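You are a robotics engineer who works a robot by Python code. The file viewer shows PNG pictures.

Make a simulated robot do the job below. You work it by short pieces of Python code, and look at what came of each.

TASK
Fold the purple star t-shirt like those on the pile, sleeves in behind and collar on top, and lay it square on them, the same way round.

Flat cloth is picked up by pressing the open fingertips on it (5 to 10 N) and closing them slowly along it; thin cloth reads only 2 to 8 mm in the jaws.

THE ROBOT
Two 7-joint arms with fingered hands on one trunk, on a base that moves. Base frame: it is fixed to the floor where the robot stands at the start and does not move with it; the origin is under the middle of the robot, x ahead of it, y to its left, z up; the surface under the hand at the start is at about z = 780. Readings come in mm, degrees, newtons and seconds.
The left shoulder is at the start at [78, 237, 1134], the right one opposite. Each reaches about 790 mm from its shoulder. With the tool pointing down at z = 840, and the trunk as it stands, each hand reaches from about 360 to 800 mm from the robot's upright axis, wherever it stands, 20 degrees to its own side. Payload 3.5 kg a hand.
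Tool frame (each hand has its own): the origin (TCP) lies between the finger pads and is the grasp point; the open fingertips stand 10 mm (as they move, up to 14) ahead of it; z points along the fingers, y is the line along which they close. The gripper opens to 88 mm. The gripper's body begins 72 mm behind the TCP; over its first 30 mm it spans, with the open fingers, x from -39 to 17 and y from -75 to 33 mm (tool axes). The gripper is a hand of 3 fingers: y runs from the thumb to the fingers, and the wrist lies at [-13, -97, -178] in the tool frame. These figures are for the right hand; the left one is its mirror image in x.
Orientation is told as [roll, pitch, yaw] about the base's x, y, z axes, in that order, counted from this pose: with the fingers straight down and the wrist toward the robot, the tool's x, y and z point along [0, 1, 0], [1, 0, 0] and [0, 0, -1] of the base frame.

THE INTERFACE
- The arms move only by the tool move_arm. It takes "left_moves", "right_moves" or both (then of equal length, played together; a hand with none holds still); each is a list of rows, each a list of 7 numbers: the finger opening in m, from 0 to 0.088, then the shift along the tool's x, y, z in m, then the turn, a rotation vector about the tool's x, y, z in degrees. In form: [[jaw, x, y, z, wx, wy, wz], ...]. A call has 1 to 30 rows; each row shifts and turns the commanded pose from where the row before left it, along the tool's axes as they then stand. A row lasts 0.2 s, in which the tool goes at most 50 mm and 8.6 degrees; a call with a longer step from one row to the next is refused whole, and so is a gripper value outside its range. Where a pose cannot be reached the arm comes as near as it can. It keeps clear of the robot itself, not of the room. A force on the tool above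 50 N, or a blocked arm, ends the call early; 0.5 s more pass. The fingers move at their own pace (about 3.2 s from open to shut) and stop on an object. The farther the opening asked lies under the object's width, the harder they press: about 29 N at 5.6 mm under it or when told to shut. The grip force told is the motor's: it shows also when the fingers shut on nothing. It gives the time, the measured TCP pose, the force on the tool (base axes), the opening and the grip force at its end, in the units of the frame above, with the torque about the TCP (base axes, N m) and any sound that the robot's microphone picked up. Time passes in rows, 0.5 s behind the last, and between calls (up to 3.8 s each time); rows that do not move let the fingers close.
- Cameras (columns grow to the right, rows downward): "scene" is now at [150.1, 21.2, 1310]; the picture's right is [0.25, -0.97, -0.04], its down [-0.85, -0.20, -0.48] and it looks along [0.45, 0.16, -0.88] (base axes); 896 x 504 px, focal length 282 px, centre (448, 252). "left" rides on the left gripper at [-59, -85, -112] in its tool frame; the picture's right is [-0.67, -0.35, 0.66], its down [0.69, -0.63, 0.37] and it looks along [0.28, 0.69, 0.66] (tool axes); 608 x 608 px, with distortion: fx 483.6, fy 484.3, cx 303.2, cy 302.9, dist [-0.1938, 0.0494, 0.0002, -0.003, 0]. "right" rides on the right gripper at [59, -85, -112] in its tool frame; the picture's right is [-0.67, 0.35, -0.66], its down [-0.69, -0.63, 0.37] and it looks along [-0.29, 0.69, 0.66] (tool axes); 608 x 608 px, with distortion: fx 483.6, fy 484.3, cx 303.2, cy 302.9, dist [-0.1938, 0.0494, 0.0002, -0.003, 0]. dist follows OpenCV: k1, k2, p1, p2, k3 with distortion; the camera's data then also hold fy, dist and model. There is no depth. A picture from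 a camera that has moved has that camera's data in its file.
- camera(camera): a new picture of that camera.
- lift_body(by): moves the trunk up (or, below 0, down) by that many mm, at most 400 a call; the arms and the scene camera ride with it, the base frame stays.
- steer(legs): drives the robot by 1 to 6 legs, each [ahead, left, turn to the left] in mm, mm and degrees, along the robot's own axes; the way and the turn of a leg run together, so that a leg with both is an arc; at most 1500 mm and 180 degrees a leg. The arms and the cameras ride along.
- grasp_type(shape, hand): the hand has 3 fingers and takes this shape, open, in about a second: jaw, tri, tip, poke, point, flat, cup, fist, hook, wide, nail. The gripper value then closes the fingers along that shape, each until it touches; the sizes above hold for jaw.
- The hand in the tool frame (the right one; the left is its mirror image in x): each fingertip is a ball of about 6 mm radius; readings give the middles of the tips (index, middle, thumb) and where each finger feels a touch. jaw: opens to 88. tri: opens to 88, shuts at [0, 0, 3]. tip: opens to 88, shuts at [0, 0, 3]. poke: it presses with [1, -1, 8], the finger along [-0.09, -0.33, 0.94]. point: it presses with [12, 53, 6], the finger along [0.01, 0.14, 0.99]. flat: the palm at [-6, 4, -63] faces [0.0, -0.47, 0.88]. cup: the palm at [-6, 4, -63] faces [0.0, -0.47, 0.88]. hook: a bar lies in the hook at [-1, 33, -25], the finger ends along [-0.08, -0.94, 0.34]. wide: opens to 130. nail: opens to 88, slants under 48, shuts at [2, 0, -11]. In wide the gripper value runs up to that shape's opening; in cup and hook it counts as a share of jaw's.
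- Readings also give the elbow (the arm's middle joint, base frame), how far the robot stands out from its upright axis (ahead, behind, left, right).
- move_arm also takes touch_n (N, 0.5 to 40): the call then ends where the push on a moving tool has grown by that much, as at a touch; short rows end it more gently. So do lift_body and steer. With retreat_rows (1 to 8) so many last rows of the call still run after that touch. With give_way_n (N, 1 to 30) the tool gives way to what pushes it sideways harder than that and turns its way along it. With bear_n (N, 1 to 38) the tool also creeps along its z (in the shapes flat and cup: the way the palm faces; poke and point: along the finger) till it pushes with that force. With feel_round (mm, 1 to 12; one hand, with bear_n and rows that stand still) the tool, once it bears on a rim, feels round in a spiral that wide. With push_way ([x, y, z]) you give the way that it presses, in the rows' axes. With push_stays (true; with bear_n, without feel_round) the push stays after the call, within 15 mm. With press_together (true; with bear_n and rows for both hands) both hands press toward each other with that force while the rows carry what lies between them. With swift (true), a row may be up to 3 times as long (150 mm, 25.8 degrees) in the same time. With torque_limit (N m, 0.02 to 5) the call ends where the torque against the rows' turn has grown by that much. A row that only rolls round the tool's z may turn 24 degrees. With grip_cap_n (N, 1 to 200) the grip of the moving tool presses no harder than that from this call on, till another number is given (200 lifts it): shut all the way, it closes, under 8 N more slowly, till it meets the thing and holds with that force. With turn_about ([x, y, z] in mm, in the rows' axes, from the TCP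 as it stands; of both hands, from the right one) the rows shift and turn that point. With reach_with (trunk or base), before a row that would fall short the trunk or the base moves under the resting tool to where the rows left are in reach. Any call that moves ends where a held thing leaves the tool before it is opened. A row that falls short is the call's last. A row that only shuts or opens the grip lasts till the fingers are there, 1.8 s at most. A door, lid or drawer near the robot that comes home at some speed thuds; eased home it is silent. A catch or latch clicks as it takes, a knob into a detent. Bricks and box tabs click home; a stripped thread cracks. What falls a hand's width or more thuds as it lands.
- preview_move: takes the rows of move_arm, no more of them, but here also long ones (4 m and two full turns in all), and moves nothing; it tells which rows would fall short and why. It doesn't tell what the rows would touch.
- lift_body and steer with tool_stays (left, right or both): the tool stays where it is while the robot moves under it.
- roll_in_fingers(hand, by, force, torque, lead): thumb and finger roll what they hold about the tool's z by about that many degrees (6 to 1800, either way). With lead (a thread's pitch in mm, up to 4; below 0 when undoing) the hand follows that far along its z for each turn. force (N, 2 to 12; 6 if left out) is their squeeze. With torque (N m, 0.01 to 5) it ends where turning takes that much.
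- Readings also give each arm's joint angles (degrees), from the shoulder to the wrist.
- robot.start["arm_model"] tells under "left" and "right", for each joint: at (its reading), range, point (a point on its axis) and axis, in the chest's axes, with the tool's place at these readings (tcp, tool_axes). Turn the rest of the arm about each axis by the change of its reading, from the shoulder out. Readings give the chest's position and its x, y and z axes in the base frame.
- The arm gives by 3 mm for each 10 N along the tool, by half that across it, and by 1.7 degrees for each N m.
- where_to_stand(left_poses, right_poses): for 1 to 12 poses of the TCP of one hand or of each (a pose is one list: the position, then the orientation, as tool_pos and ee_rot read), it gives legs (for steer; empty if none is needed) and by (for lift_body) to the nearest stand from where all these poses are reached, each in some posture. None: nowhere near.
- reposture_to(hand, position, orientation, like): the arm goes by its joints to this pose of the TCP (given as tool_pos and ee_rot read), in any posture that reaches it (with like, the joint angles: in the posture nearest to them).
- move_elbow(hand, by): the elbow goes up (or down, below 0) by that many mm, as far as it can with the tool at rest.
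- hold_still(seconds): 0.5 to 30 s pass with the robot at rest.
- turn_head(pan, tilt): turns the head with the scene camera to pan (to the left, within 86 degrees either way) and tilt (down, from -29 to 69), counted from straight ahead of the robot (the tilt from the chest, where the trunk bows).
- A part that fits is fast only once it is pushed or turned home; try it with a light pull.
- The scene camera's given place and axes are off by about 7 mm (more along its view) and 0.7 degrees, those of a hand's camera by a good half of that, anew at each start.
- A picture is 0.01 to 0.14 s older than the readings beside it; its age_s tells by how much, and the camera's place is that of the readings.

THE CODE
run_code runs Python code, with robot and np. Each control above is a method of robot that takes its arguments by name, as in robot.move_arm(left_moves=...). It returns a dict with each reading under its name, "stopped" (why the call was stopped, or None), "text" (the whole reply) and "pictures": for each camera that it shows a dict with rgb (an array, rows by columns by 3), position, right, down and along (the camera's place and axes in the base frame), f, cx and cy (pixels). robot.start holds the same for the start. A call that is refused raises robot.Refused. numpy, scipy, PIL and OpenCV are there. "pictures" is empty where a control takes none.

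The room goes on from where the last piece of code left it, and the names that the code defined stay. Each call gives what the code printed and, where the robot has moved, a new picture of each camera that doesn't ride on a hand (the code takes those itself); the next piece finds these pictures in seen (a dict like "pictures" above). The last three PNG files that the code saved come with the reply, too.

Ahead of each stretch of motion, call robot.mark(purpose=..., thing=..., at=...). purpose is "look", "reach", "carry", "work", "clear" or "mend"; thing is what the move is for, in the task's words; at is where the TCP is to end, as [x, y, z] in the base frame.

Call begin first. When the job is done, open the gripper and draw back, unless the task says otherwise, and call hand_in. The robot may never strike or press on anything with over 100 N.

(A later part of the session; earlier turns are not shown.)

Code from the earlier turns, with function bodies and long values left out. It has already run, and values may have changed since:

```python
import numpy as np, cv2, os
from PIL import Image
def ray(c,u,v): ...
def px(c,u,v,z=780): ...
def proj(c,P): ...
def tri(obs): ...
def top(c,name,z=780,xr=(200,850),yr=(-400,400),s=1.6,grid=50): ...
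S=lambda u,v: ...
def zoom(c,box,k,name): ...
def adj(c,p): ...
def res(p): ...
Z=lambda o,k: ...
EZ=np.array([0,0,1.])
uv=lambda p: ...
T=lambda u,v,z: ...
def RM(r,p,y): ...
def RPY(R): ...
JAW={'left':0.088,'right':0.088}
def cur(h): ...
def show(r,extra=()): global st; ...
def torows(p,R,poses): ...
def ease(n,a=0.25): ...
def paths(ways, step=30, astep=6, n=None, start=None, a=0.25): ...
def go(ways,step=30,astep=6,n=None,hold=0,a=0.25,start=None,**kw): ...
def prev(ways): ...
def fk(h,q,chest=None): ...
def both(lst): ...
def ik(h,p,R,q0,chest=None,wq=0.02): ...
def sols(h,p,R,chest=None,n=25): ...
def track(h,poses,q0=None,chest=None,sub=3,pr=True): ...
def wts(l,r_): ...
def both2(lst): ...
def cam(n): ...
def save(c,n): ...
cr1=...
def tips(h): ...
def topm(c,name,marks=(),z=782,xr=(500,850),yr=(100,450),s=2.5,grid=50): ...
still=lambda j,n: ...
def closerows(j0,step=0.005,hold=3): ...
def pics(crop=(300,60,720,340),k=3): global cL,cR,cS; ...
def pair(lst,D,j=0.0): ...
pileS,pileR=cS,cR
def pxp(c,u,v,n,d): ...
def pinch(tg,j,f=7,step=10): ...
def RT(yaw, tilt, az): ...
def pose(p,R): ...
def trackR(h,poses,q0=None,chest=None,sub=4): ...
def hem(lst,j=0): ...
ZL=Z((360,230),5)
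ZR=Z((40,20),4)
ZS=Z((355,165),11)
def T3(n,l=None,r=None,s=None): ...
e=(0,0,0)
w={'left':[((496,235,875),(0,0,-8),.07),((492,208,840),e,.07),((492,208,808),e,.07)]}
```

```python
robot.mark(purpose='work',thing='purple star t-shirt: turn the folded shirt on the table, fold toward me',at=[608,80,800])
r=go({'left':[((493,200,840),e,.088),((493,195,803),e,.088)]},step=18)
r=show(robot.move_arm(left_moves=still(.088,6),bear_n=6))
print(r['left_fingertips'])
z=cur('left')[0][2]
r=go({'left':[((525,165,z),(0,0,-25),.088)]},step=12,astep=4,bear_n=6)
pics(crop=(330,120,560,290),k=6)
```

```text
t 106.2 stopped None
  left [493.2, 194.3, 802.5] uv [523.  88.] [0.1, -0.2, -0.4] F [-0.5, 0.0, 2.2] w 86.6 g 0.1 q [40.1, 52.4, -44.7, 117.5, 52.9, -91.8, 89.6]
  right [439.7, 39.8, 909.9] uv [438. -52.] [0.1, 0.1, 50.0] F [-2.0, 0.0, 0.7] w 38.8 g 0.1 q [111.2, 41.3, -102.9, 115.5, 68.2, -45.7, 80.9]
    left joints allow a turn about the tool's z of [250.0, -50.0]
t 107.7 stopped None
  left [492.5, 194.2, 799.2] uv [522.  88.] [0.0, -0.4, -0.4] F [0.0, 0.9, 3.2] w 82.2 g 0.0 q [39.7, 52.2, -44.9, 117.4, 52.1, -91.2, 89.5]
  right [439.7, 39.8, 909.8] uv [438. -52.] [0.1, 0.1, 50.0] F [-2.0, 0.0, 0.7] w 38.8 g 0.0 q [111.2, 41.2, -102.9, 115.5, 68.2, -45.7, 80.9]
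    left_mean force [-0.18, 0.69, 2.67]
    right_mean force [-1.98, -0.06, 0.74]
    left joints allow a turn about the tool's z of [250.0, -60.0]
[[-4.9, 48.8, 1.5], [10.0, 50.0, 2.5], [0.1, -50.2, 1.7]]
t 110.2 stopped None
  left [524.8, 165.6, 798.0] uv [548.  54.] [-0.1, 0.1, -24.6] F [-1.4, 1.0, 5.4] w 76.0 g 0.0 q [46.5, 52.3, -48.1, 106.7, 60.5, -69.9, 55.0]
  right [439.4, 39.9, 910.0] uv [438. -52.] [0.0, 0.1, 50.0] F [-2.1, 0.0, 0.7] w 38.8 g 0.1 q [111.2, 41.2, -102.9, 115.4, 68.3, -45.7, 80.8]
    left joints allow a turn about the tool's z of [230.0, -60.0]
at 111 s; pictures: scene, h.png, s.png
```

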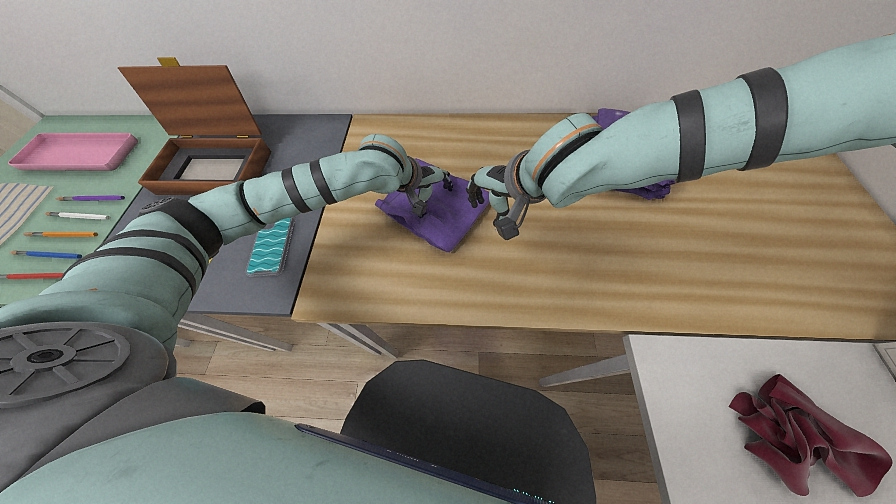

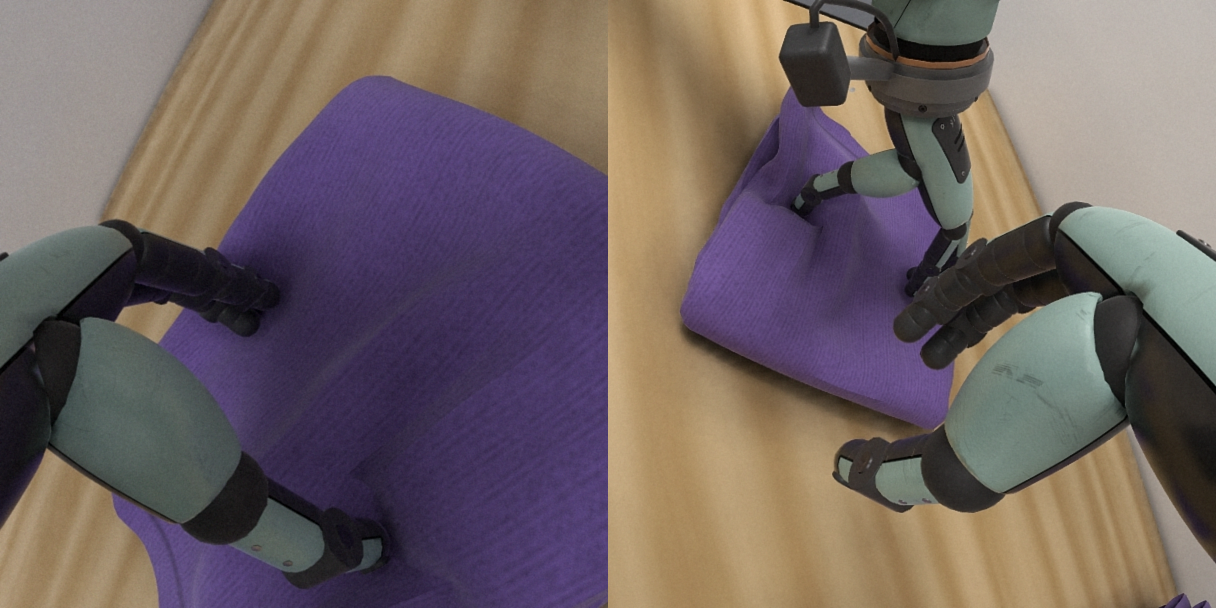

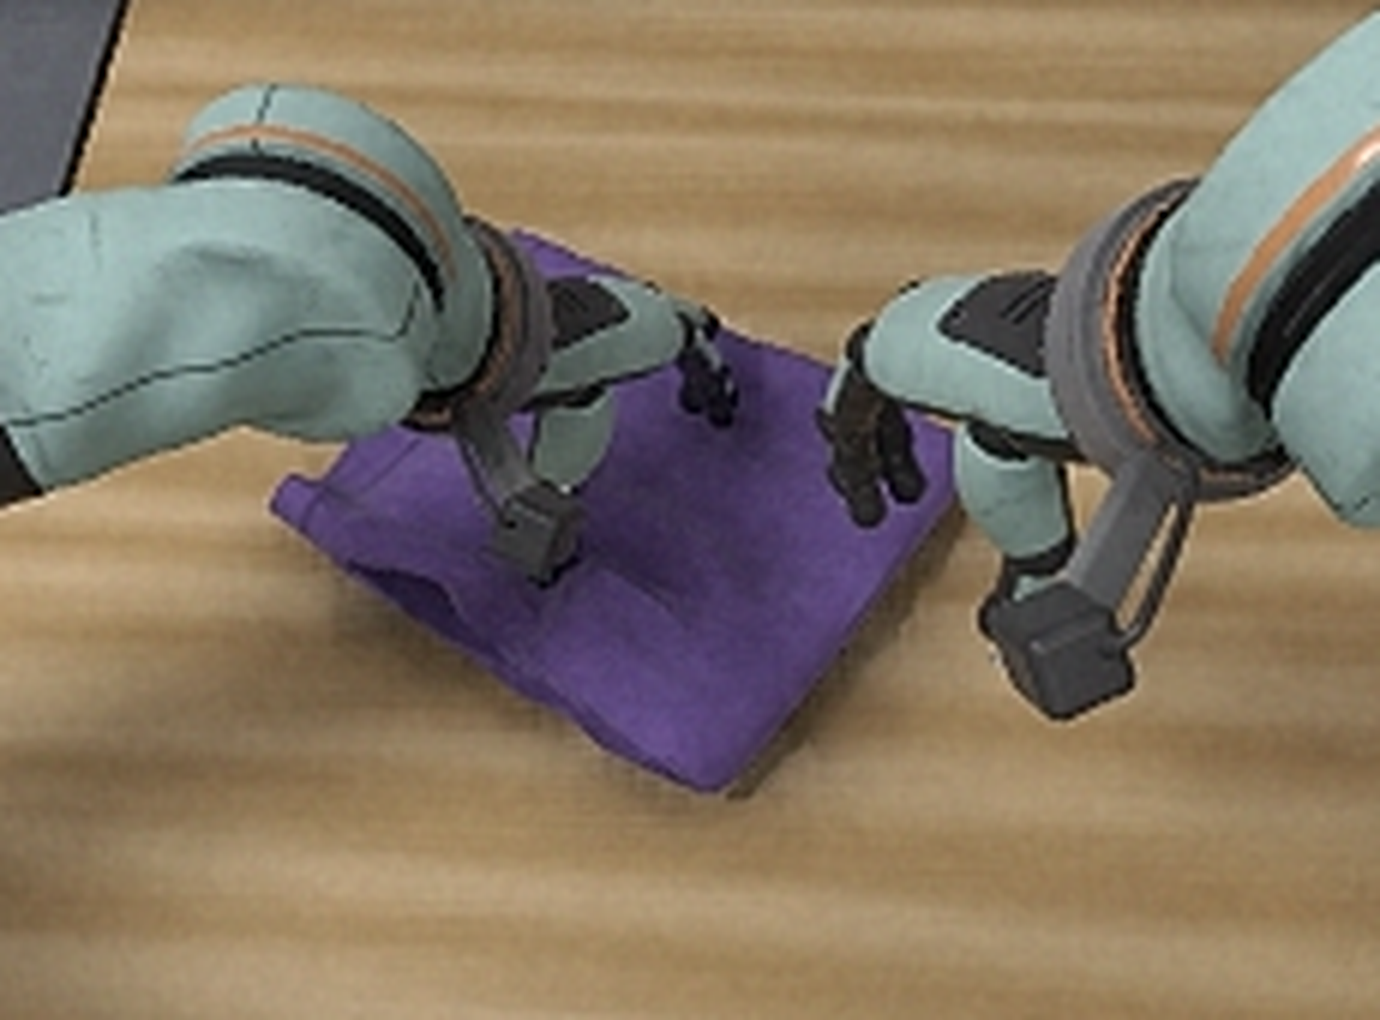

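```python
z=cur('left')[0][2]
w={'left':[((570,122,z),(0,0,-58),.088),((608,85,z),(0,0,-91),.088)]}
prev(w)
r=go(w,step=14,astep=4.5,bear_n=5)
robot.mark(purpose='reach',thing='purple star t-shirt, the two corners of its fold',at=[505,152,795])
w={'left':[((607,86,830),(0,0,-88),.088),((560,135,875),(0,0,-50),.06),((480,165,885),(0,0,-12),.06)],
   'right':[((440,38,908),(0,0,48),.06),((455,15,895),(0,0,30),.06),((475,0,885),(0,0,12),.06)]}
prev(w)
r=go(w,step=25,astep=7)
pics(crop=(380,100,600,260),k=6)
top(cS,'a.png',z=798,xr=(430,780),yr=(-100,260),s=3.2,grid=25)
```

```text
every row is in reach
left fingertips at the last pose, as now bent (base frame): [[604.0, 44.0, 792.0], [616.0, 35.0, 793.0], [608.0, 131.0, 794.0]]
t 117.5 stopped None
  left [608.6, 84.2, 798.3] uv [613. -43.] [-0.4, -0.1, -91.3] F [-2.8, 1.3, 4.8] w 73.8 g 0.2 q [70.9, 25.0, -46.6, 42.8, 118.9, -85.4, -48.6]
  right [439.3, 39.6, 910.2] uv [438. -52.] [0.0, 0.1, 50.0] F [-2.3, -0.4, 1.0] w 38.8 g 0.1 q [111.2, 41.3, -102.9, 115.6, 68.2, -45.8, 81.0]
    left joints allow a turn about the tool's z of [10.0, -90.0]
every row is in reach
left fingertips at the last pose, as now bent (base frame): [[518.0, 152.0, 879.0], [529.0, 163.0, 881.0], [433.0, 172.0, 883.0]]
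right fingertips at the last pose, as now bent (base frame): [[500.0, 11.0, 881.0], [503.0, -3.0, 882.0], [449.0, -5.0, 883.0]]
t 121.5 stopped None
  left [479.6, 165.0, 883.2] uv [503.  63.] [0.2, -0.3, -11.8] F [-0.2, 0.3, 0.1] w 59.4 g 0.1 q [56.8, 62.1, -52.6, 126.2, 68.2, -90.3, 89.7]
  right [474.9, 0.3, 884.3] uv [465. -98.] [0.1, 0.0, 12.1] F [0.0, 0.4, -0.7] w 59.2 g 0.0 q [109.1, 37.6, -104.6, 114.0, 70.4, -72.7, 125.0]
    left joints allow a turn about the tool's z of [160.0, -50.0]
    right joints allow a turn about the tool's z of [60.0, -50.0]
at 122 s; pictures: scene, h.png, s.png, a.png
```

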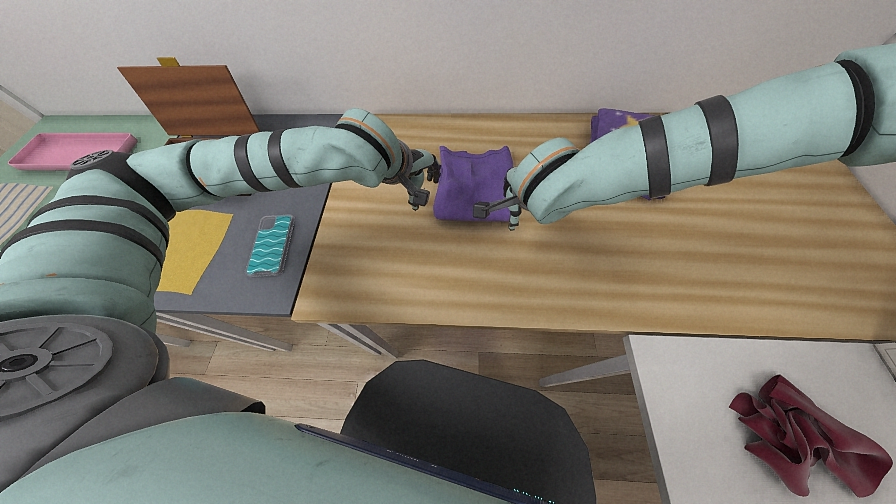

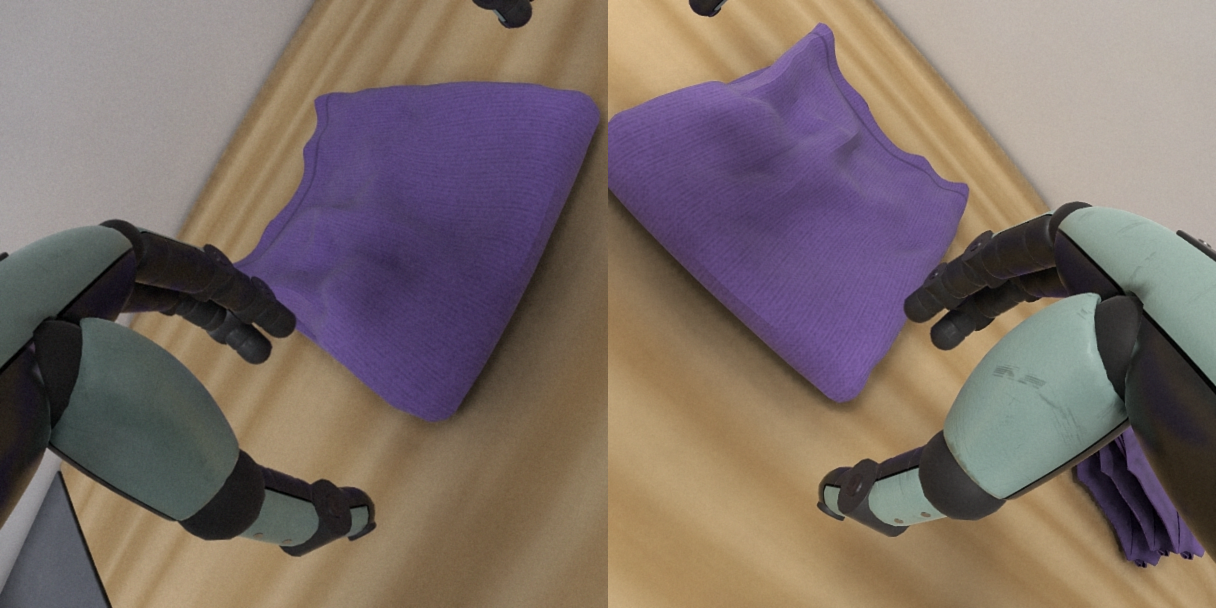

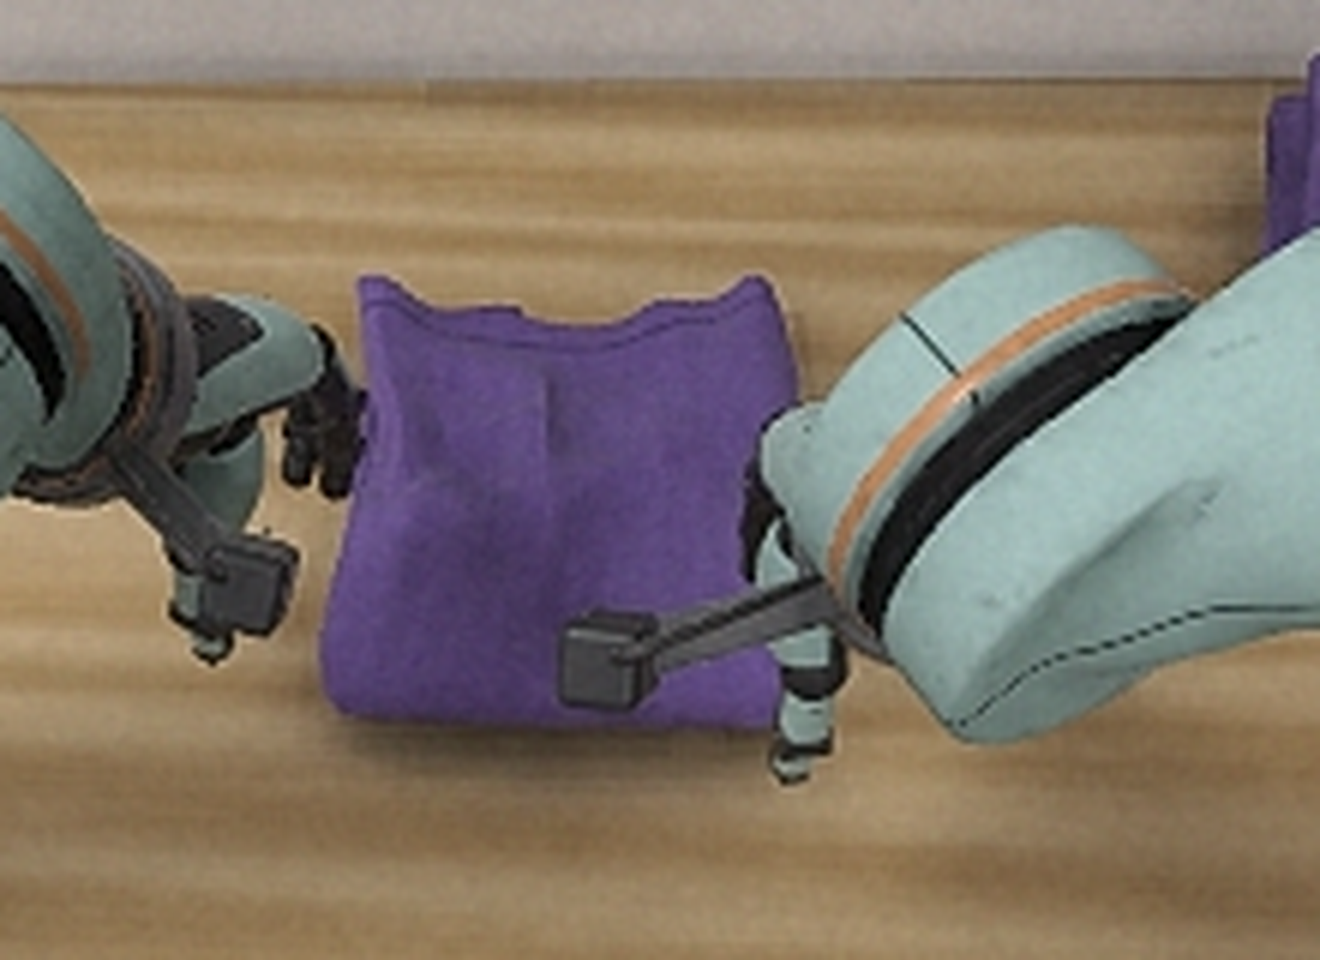

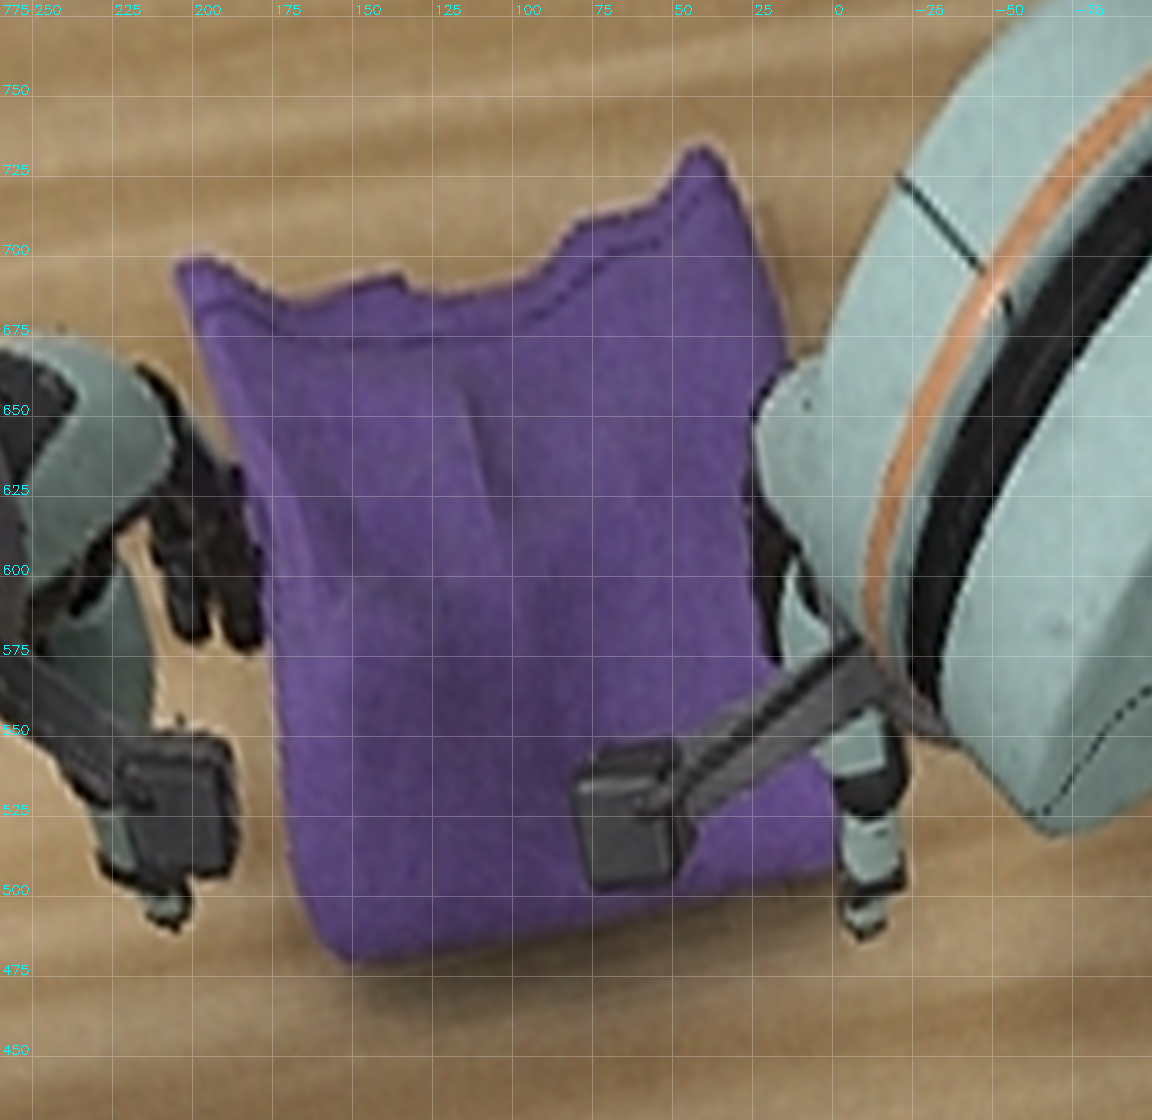

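```python
a=topm(cL,None,z=795,xr=(450,620),yr=(-50,200),s=3.2,grid=25); b=topm(cR,None,z=795,xr=(450,620),yr=(-50,200),s=3.2,grid=25)
Image.fromarray(np.hstack([a,b])).save('a.png')
ims=[topm(c,None,z=833,xr=(620,910),yr=(-380,-130),s=2.4,grid=25) for c in (pileS,cr1,pileR)]
Image.fromarray(np.hstack(ims)).save('b.png')
```

```text
at 122 s; pictures: a.png, b.png
```

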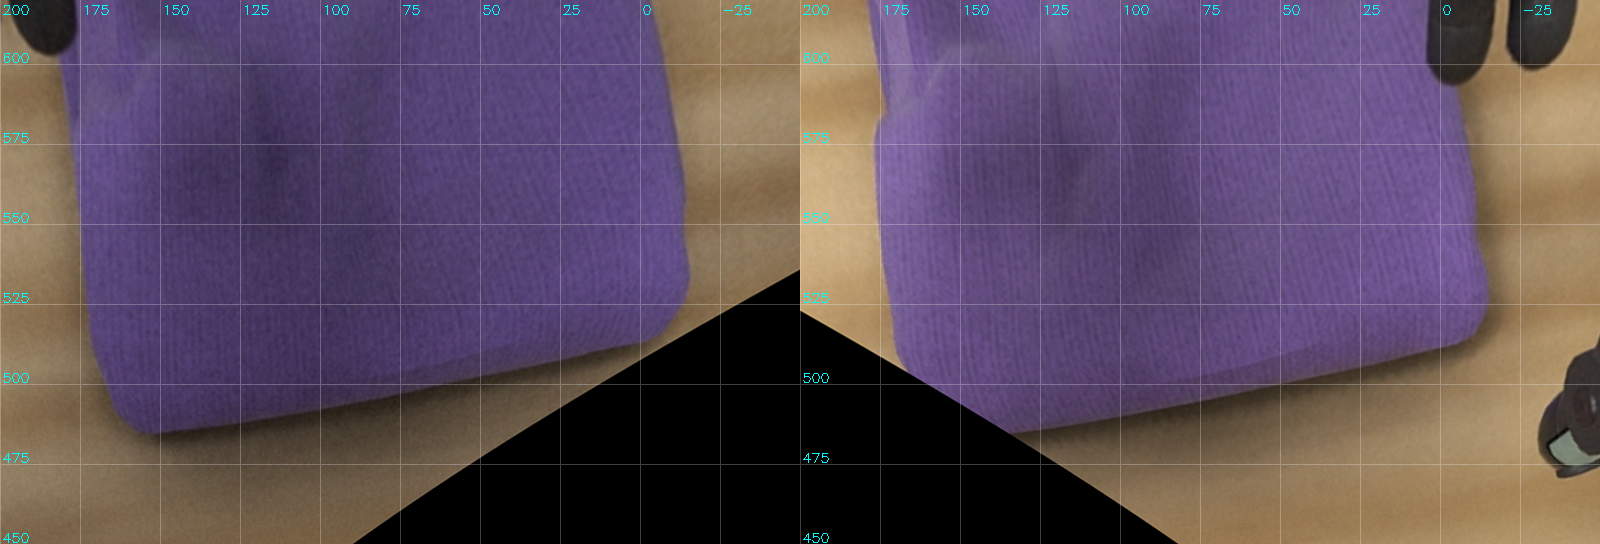

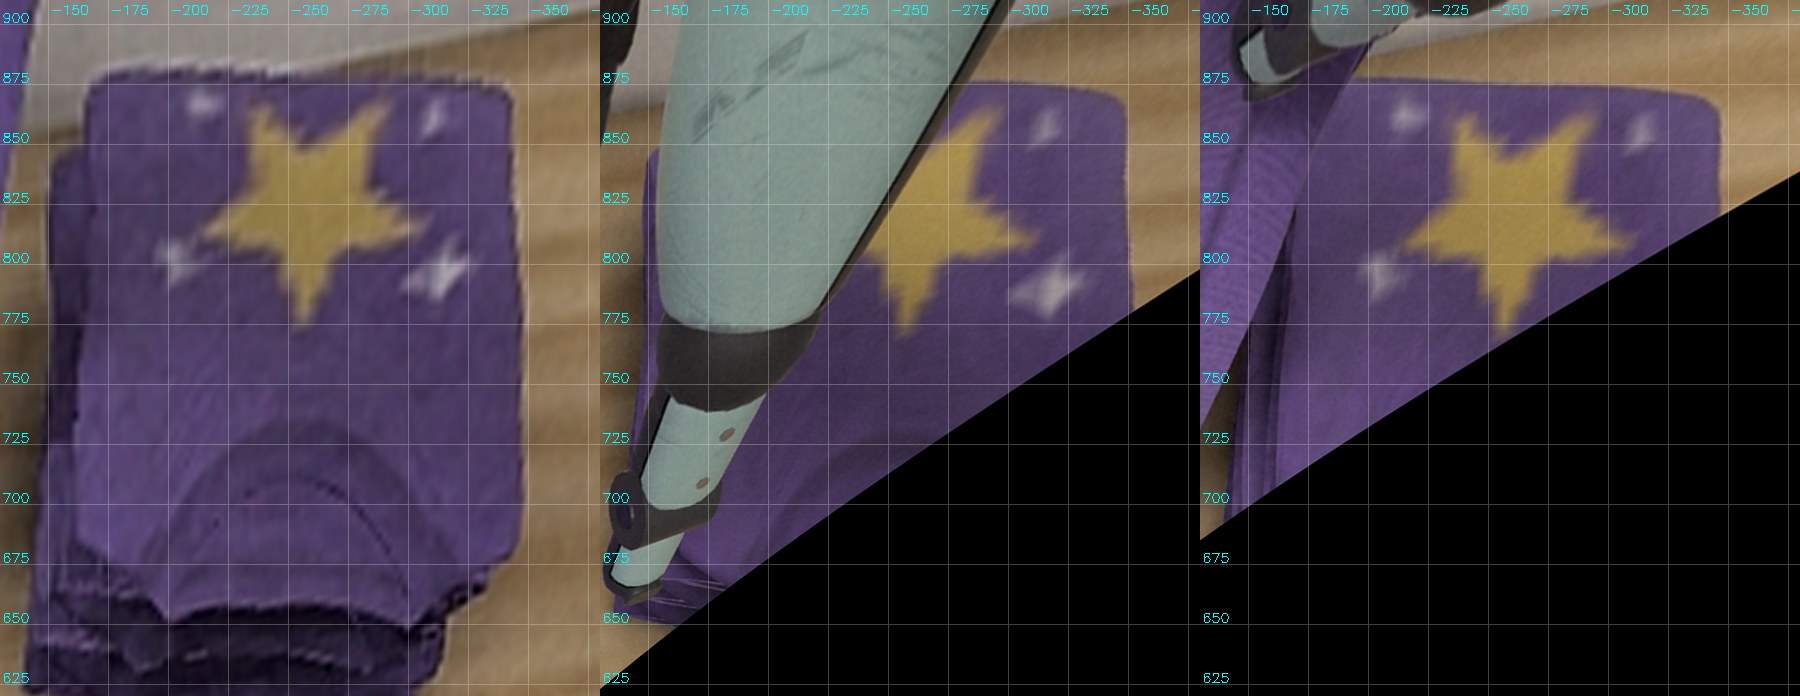

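```python
def frame(c,ang):
    a=np.radians(ang); return np.array([c[0],c[1],0.]),np.array([np.cos(a),np.sin(a),0]),np.array([-np.sin(a),np.cos(a),0])
HW=72; TOE=9
def two(c,ang,z,tilt,j,e=0,hw=None):
    o,ex,ey=frame(c,ang); hw=hw or HW
    return {'left':(o+ex*e+ey*hw+EZ*z,RT(ang-TOE,tilt,ang-TOE),j),'right':(o+ex*e-ey*hw+EZ*z,RT(ang+TOE,tilt,ang+TOE),j)}
def seq(lst): return {h:[x[h] for x in lst] for h in('left','right')}
FC=(498,78)
w=seq([two(FC,10.5,845,10,.034,5),two(FC,10.5,818,12,.034,9)])
wall=seq([two(FC,10.5,845,10,.034,5),two(FC,10.5,794,12,.034,9),two(FC,10.5,900,15,0,40),two((580,60),6,1060,25,0),two((560,-30),5,1100,25,0)])
prev(wall)
robot.mark(purpose='reach',thing='purple star t-shirt, the two corners of its fold',at=wall['left'][1][0].round(0).tolist())
r=go(w,step=16)
pics(crop=(380,100,600,260),k=6)
a=topm(cL,None,tips('left'),z=795,xr=(440,620),yr=(20,220),s=3.5,grid=25); b=topm(cR,None,tips('right'),z=795,xr=(440,620),yr=(-60,140),s=3.5,grid=25)
Image.fromarray(np.hstack([a,b])).save('a.png')
```

```text
every row is in reach
left fingertips at the last pose, as now bent (base frame): [[587.0, 33.0, 1112.0], [588.0, 47.0, 1111.0], [522.0, 43.0, 1082.0]]
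right fingertips at the last pose, as now bent (base frame): [[598.0, -88.0, 1112.0], [601.0, -102.0, 1113.0], [535.0, -109.0, 1084.0]]
t 123.6 stopped None
  left [493.0, 150.1, 818.3] uv [513.  45.] [0.3, -11.6, 1.3] F [-0.8, 0.1, 0.8] w 32.2 g 0.1 q [49.1, 51.5, -60.4, 122.4, 39.9, -96.6, 109.7]
  right [520.5, 8.3, 818.6] uv [511. -99.] [0.1, -12.1, 19.6] F [-1.9, 0.4, 1.0] w 33.2 g 0.0 q [95.5, 34.4, -106.4, 105.0, 40.3, -67.0, 125.6]
    left joints allow a turn about the tool's z of [70.0, -80.0]
    right joints allow a turn about the tool's z of [50.0, -200.0]
at 124 s; pictures: scene, h.png, s.png, a.png
```

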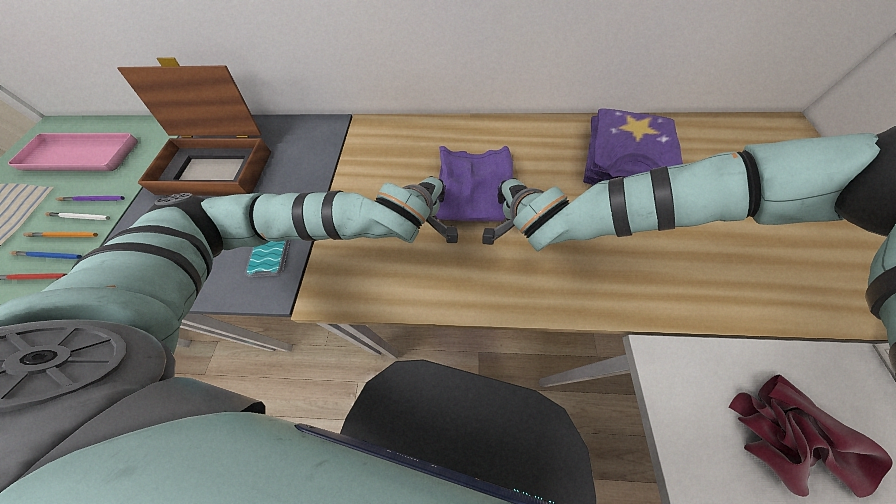

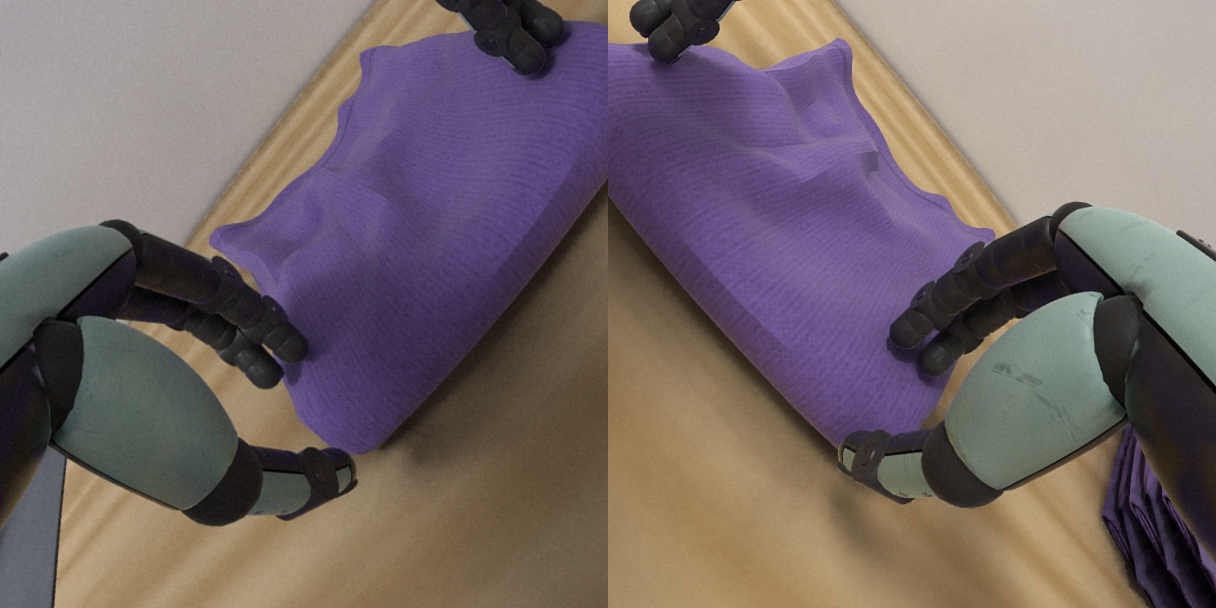

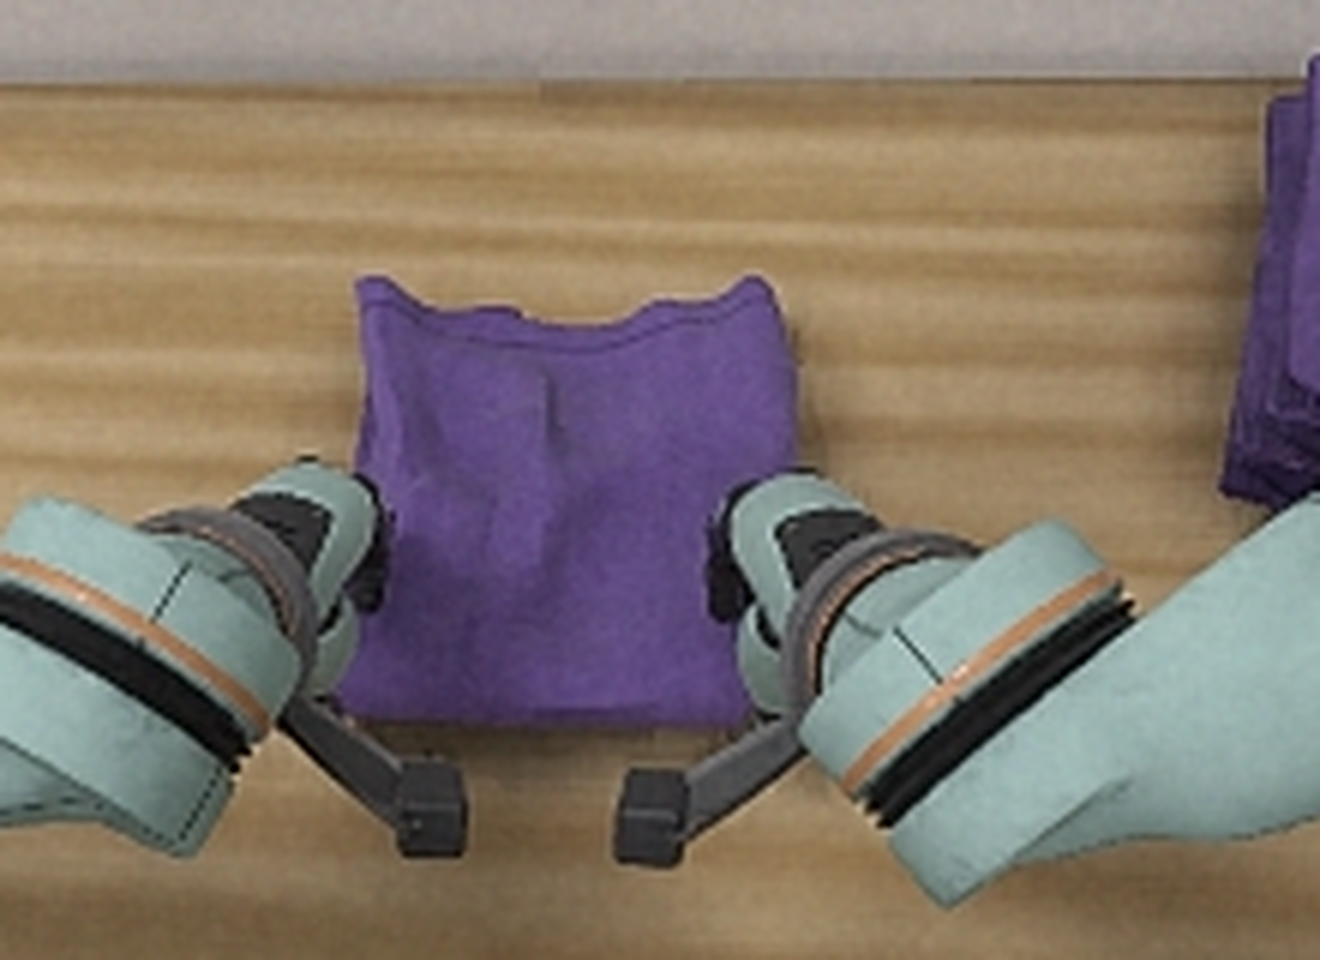

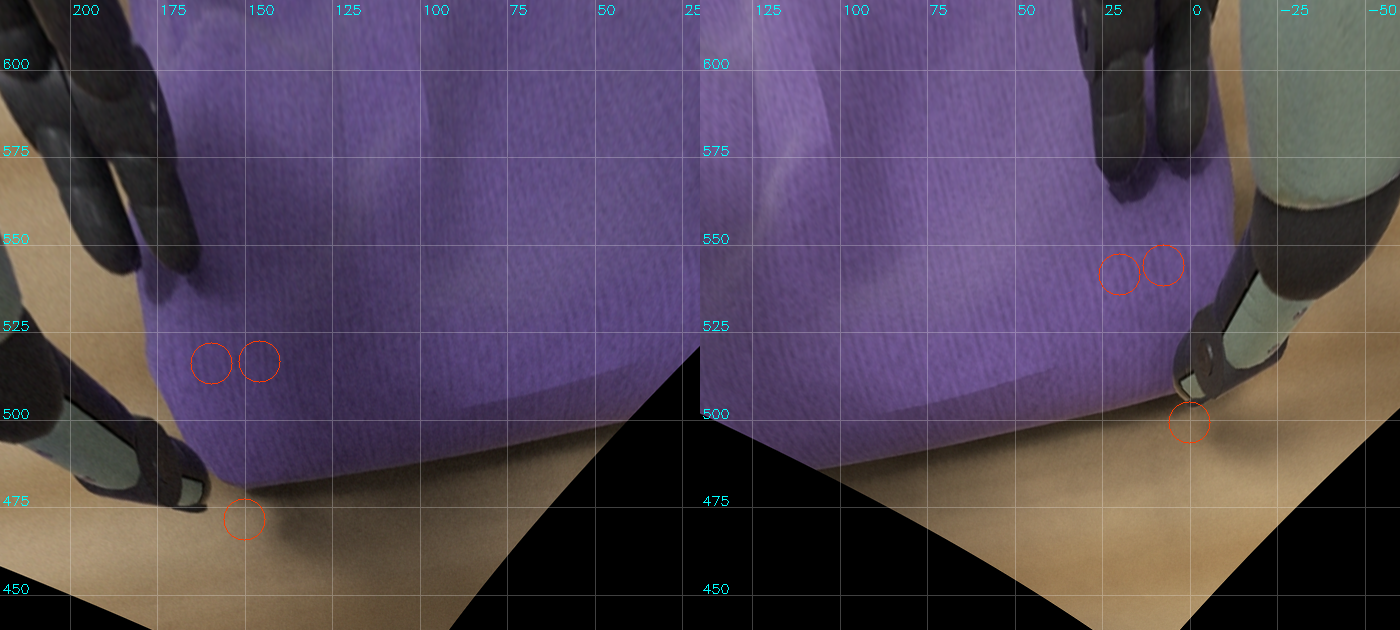

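```python
HW=68.5
r=go(seq([two(FC,10.5,796,12,.034,7.5)]),step=8)
rows=still(.034,5)+closerows(.034,0.005,3)
r=show(robot.move_arm(left_moves=rows,right_moves=rows,bear_n=7)); JAW.update(left=0,right=0)
print(r['left_fingertips'],r['right_fingertips'])
pics(crop=(380,100,600,260),k=6)
```

```text
t 125.0 stopped None
  left [493.1, 146.3, 795.6] uv [513.  41.] [-0.1, -12.2, 1.4] F [0.1, 0.1, 1.3] w 32.4 g 0.0 q [47.3, 49.7, -62.1, 119.6, 34.6, -93.3, 109.6]
  right [518.0, 12.7, 796.4] uv [509. -94.] [-0.2, -12.0, 19.2] F [-0.8, 0.6, 2.1] w 33.4 g 0.1 q [92.5, 31.9, -106.4, 102.2, 38.4, -67.9, 126.3]
    left joints allow a turn about the tool's z of [70.0, -90.0]
    right joints allow a turn about the tool's z of [90.0, -200.0]
t 129.9 stopped None
  left [494.6, 145.4, 792.6] uv [514.  40.] [-0.2, -12.5, 1.4] F [1.3, -1.1, 8.4] w 8.6 g 28.8 q [47.1, 49.4, -62.3, 118.7, 33.5, -92.2, 109.3]
  right [519.0, 12.4, 794.1] uv [510. -95.] [-0.2, -12.3, 19.3] F [-0.3, -0.1, 7.4] w 8.4 g 29.1 q [91.9, 31.7, -106.3, 101.5, 37.7, -67.5, 126.1]
    left_mean force [0.45, -0.07, 6.17]
    right_mean force [-1.93, 0.12, 5.99]
    left joints allow a turn about the tool's z of [70.0, -90.0]
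    right joints allow a turn about the tool's z of [90.0, -200.0]
[[-5.1, 10.6, 2.6], [9.4, 9.5, 2.0], [-0.4, -3.6, -0.2]] [[5.5, 9.7, 3.3], [-8.2, 10.8, 1.7], [0.7, -5.2, 0.3]]
at 130 s; pictures: scene, h.png, s.png
```

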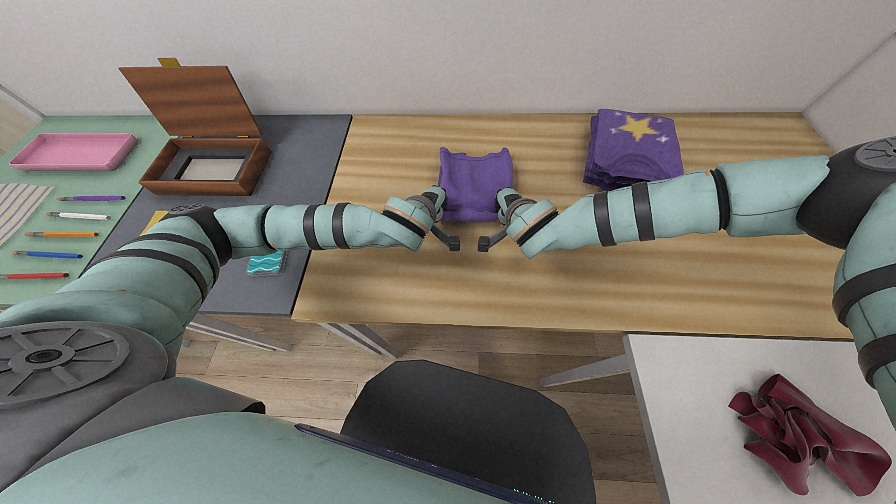

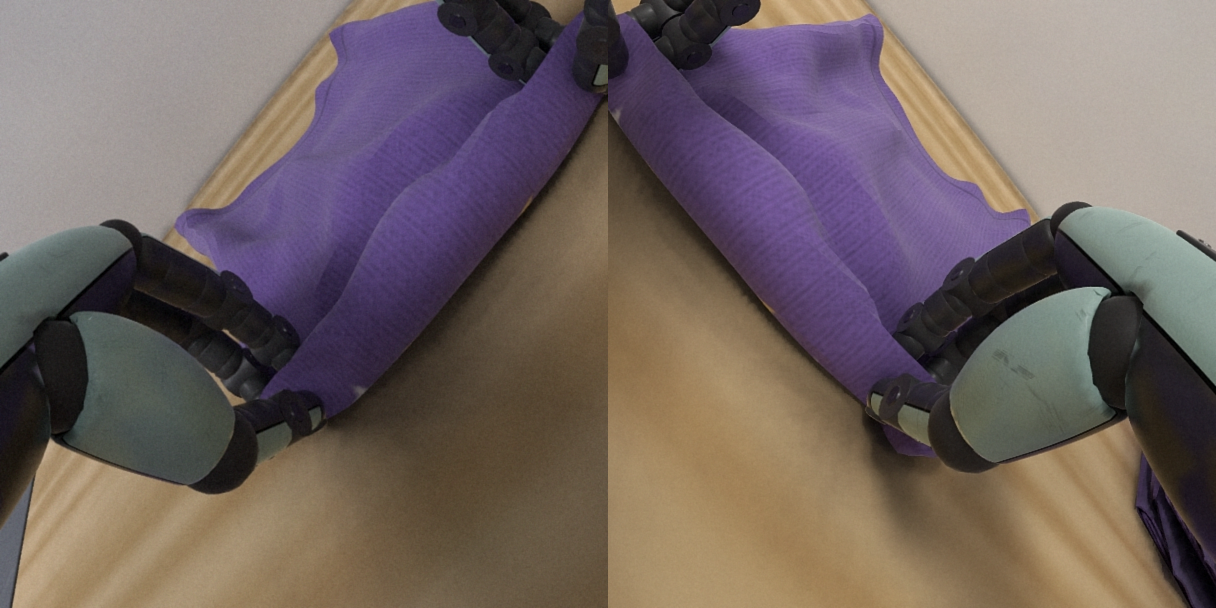

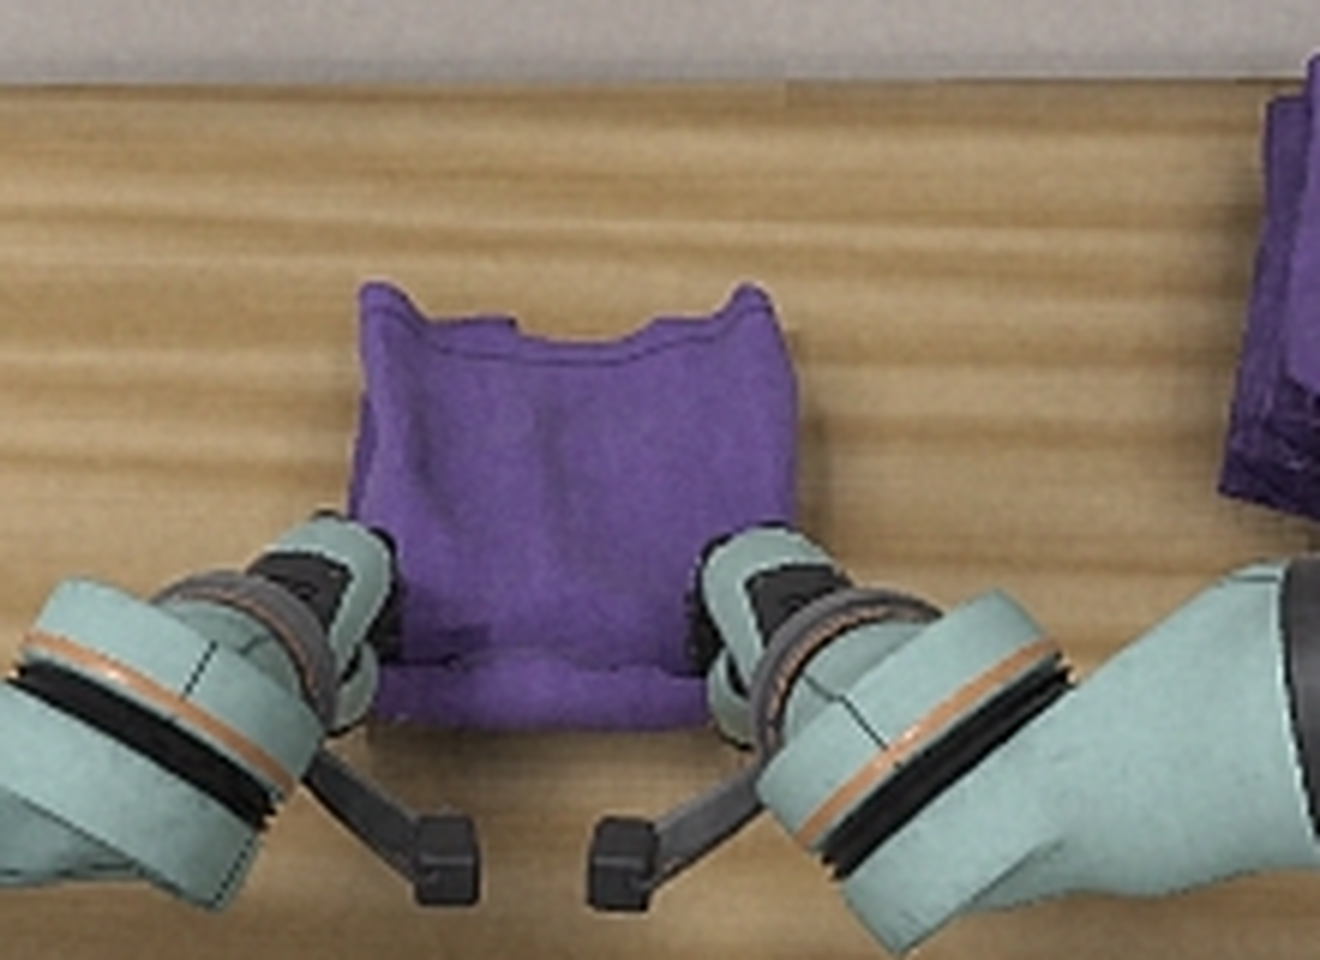

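```python
pl,pr_=cur('left')[0],cur('right')[0]; HW=np.linalg.norm((pl-pr_)[:2])/2+0.5; print(HW)
robot.mark(purpose='carry',thing='folded purple star t-shirt, onto the pile',at=[860,-190,865])
w=seq([two(FC,10.5,830,12,0,14),two(FC,10.5,920,14,0,50),two((590,85),9,1010,18,0),two((590,40),10,1085,22,0)])
prev(w)
r=go(w,step=20)
pics(crop=(380,0,620,220),k=5)
```

```text
68.10983656244112
every row is in reach
left fingertips at the last pose, as now bent (base frame): [[591.0, 103.0, 1083.0], [589.0, 118.0, 1083.0], [577.0, 107.0, 1081.0]]
right fingertips at the last pose, as now bent (base frame): [[611.0, -17.0, 1083.0], [616.0, -32.0, 1083.0], [599.0, -27.0, 1080.0]]
t 135.1 stopped None
  left [579.6, 108.1, 1081.2] uv [589. -14.] [0.0, -21.9, 1.2] F [-0.1, 0.7, -0.7] w 6.0 g 29.0 q [80.0, 48.6, -46.1, 114.4, 71.2, -114.5, 106.2]
  right [602.8, -26.8, 1082.1] uv [ 584. -151.] [0.0, -21.6, 19.2] F [-2.4, 1.0, -1.4] w 5.8 g 29.1 q [120.1, 52.9, -98.4, 104.0, 66.7, -55.5, 97.7]
    left joints allow a turn about the tool's z of [160.0, -40.0]
    right joints allow a turn about the tool's z of [100.0, -20.0]
at 136 s; pictures: scene, h.png, s.png
```

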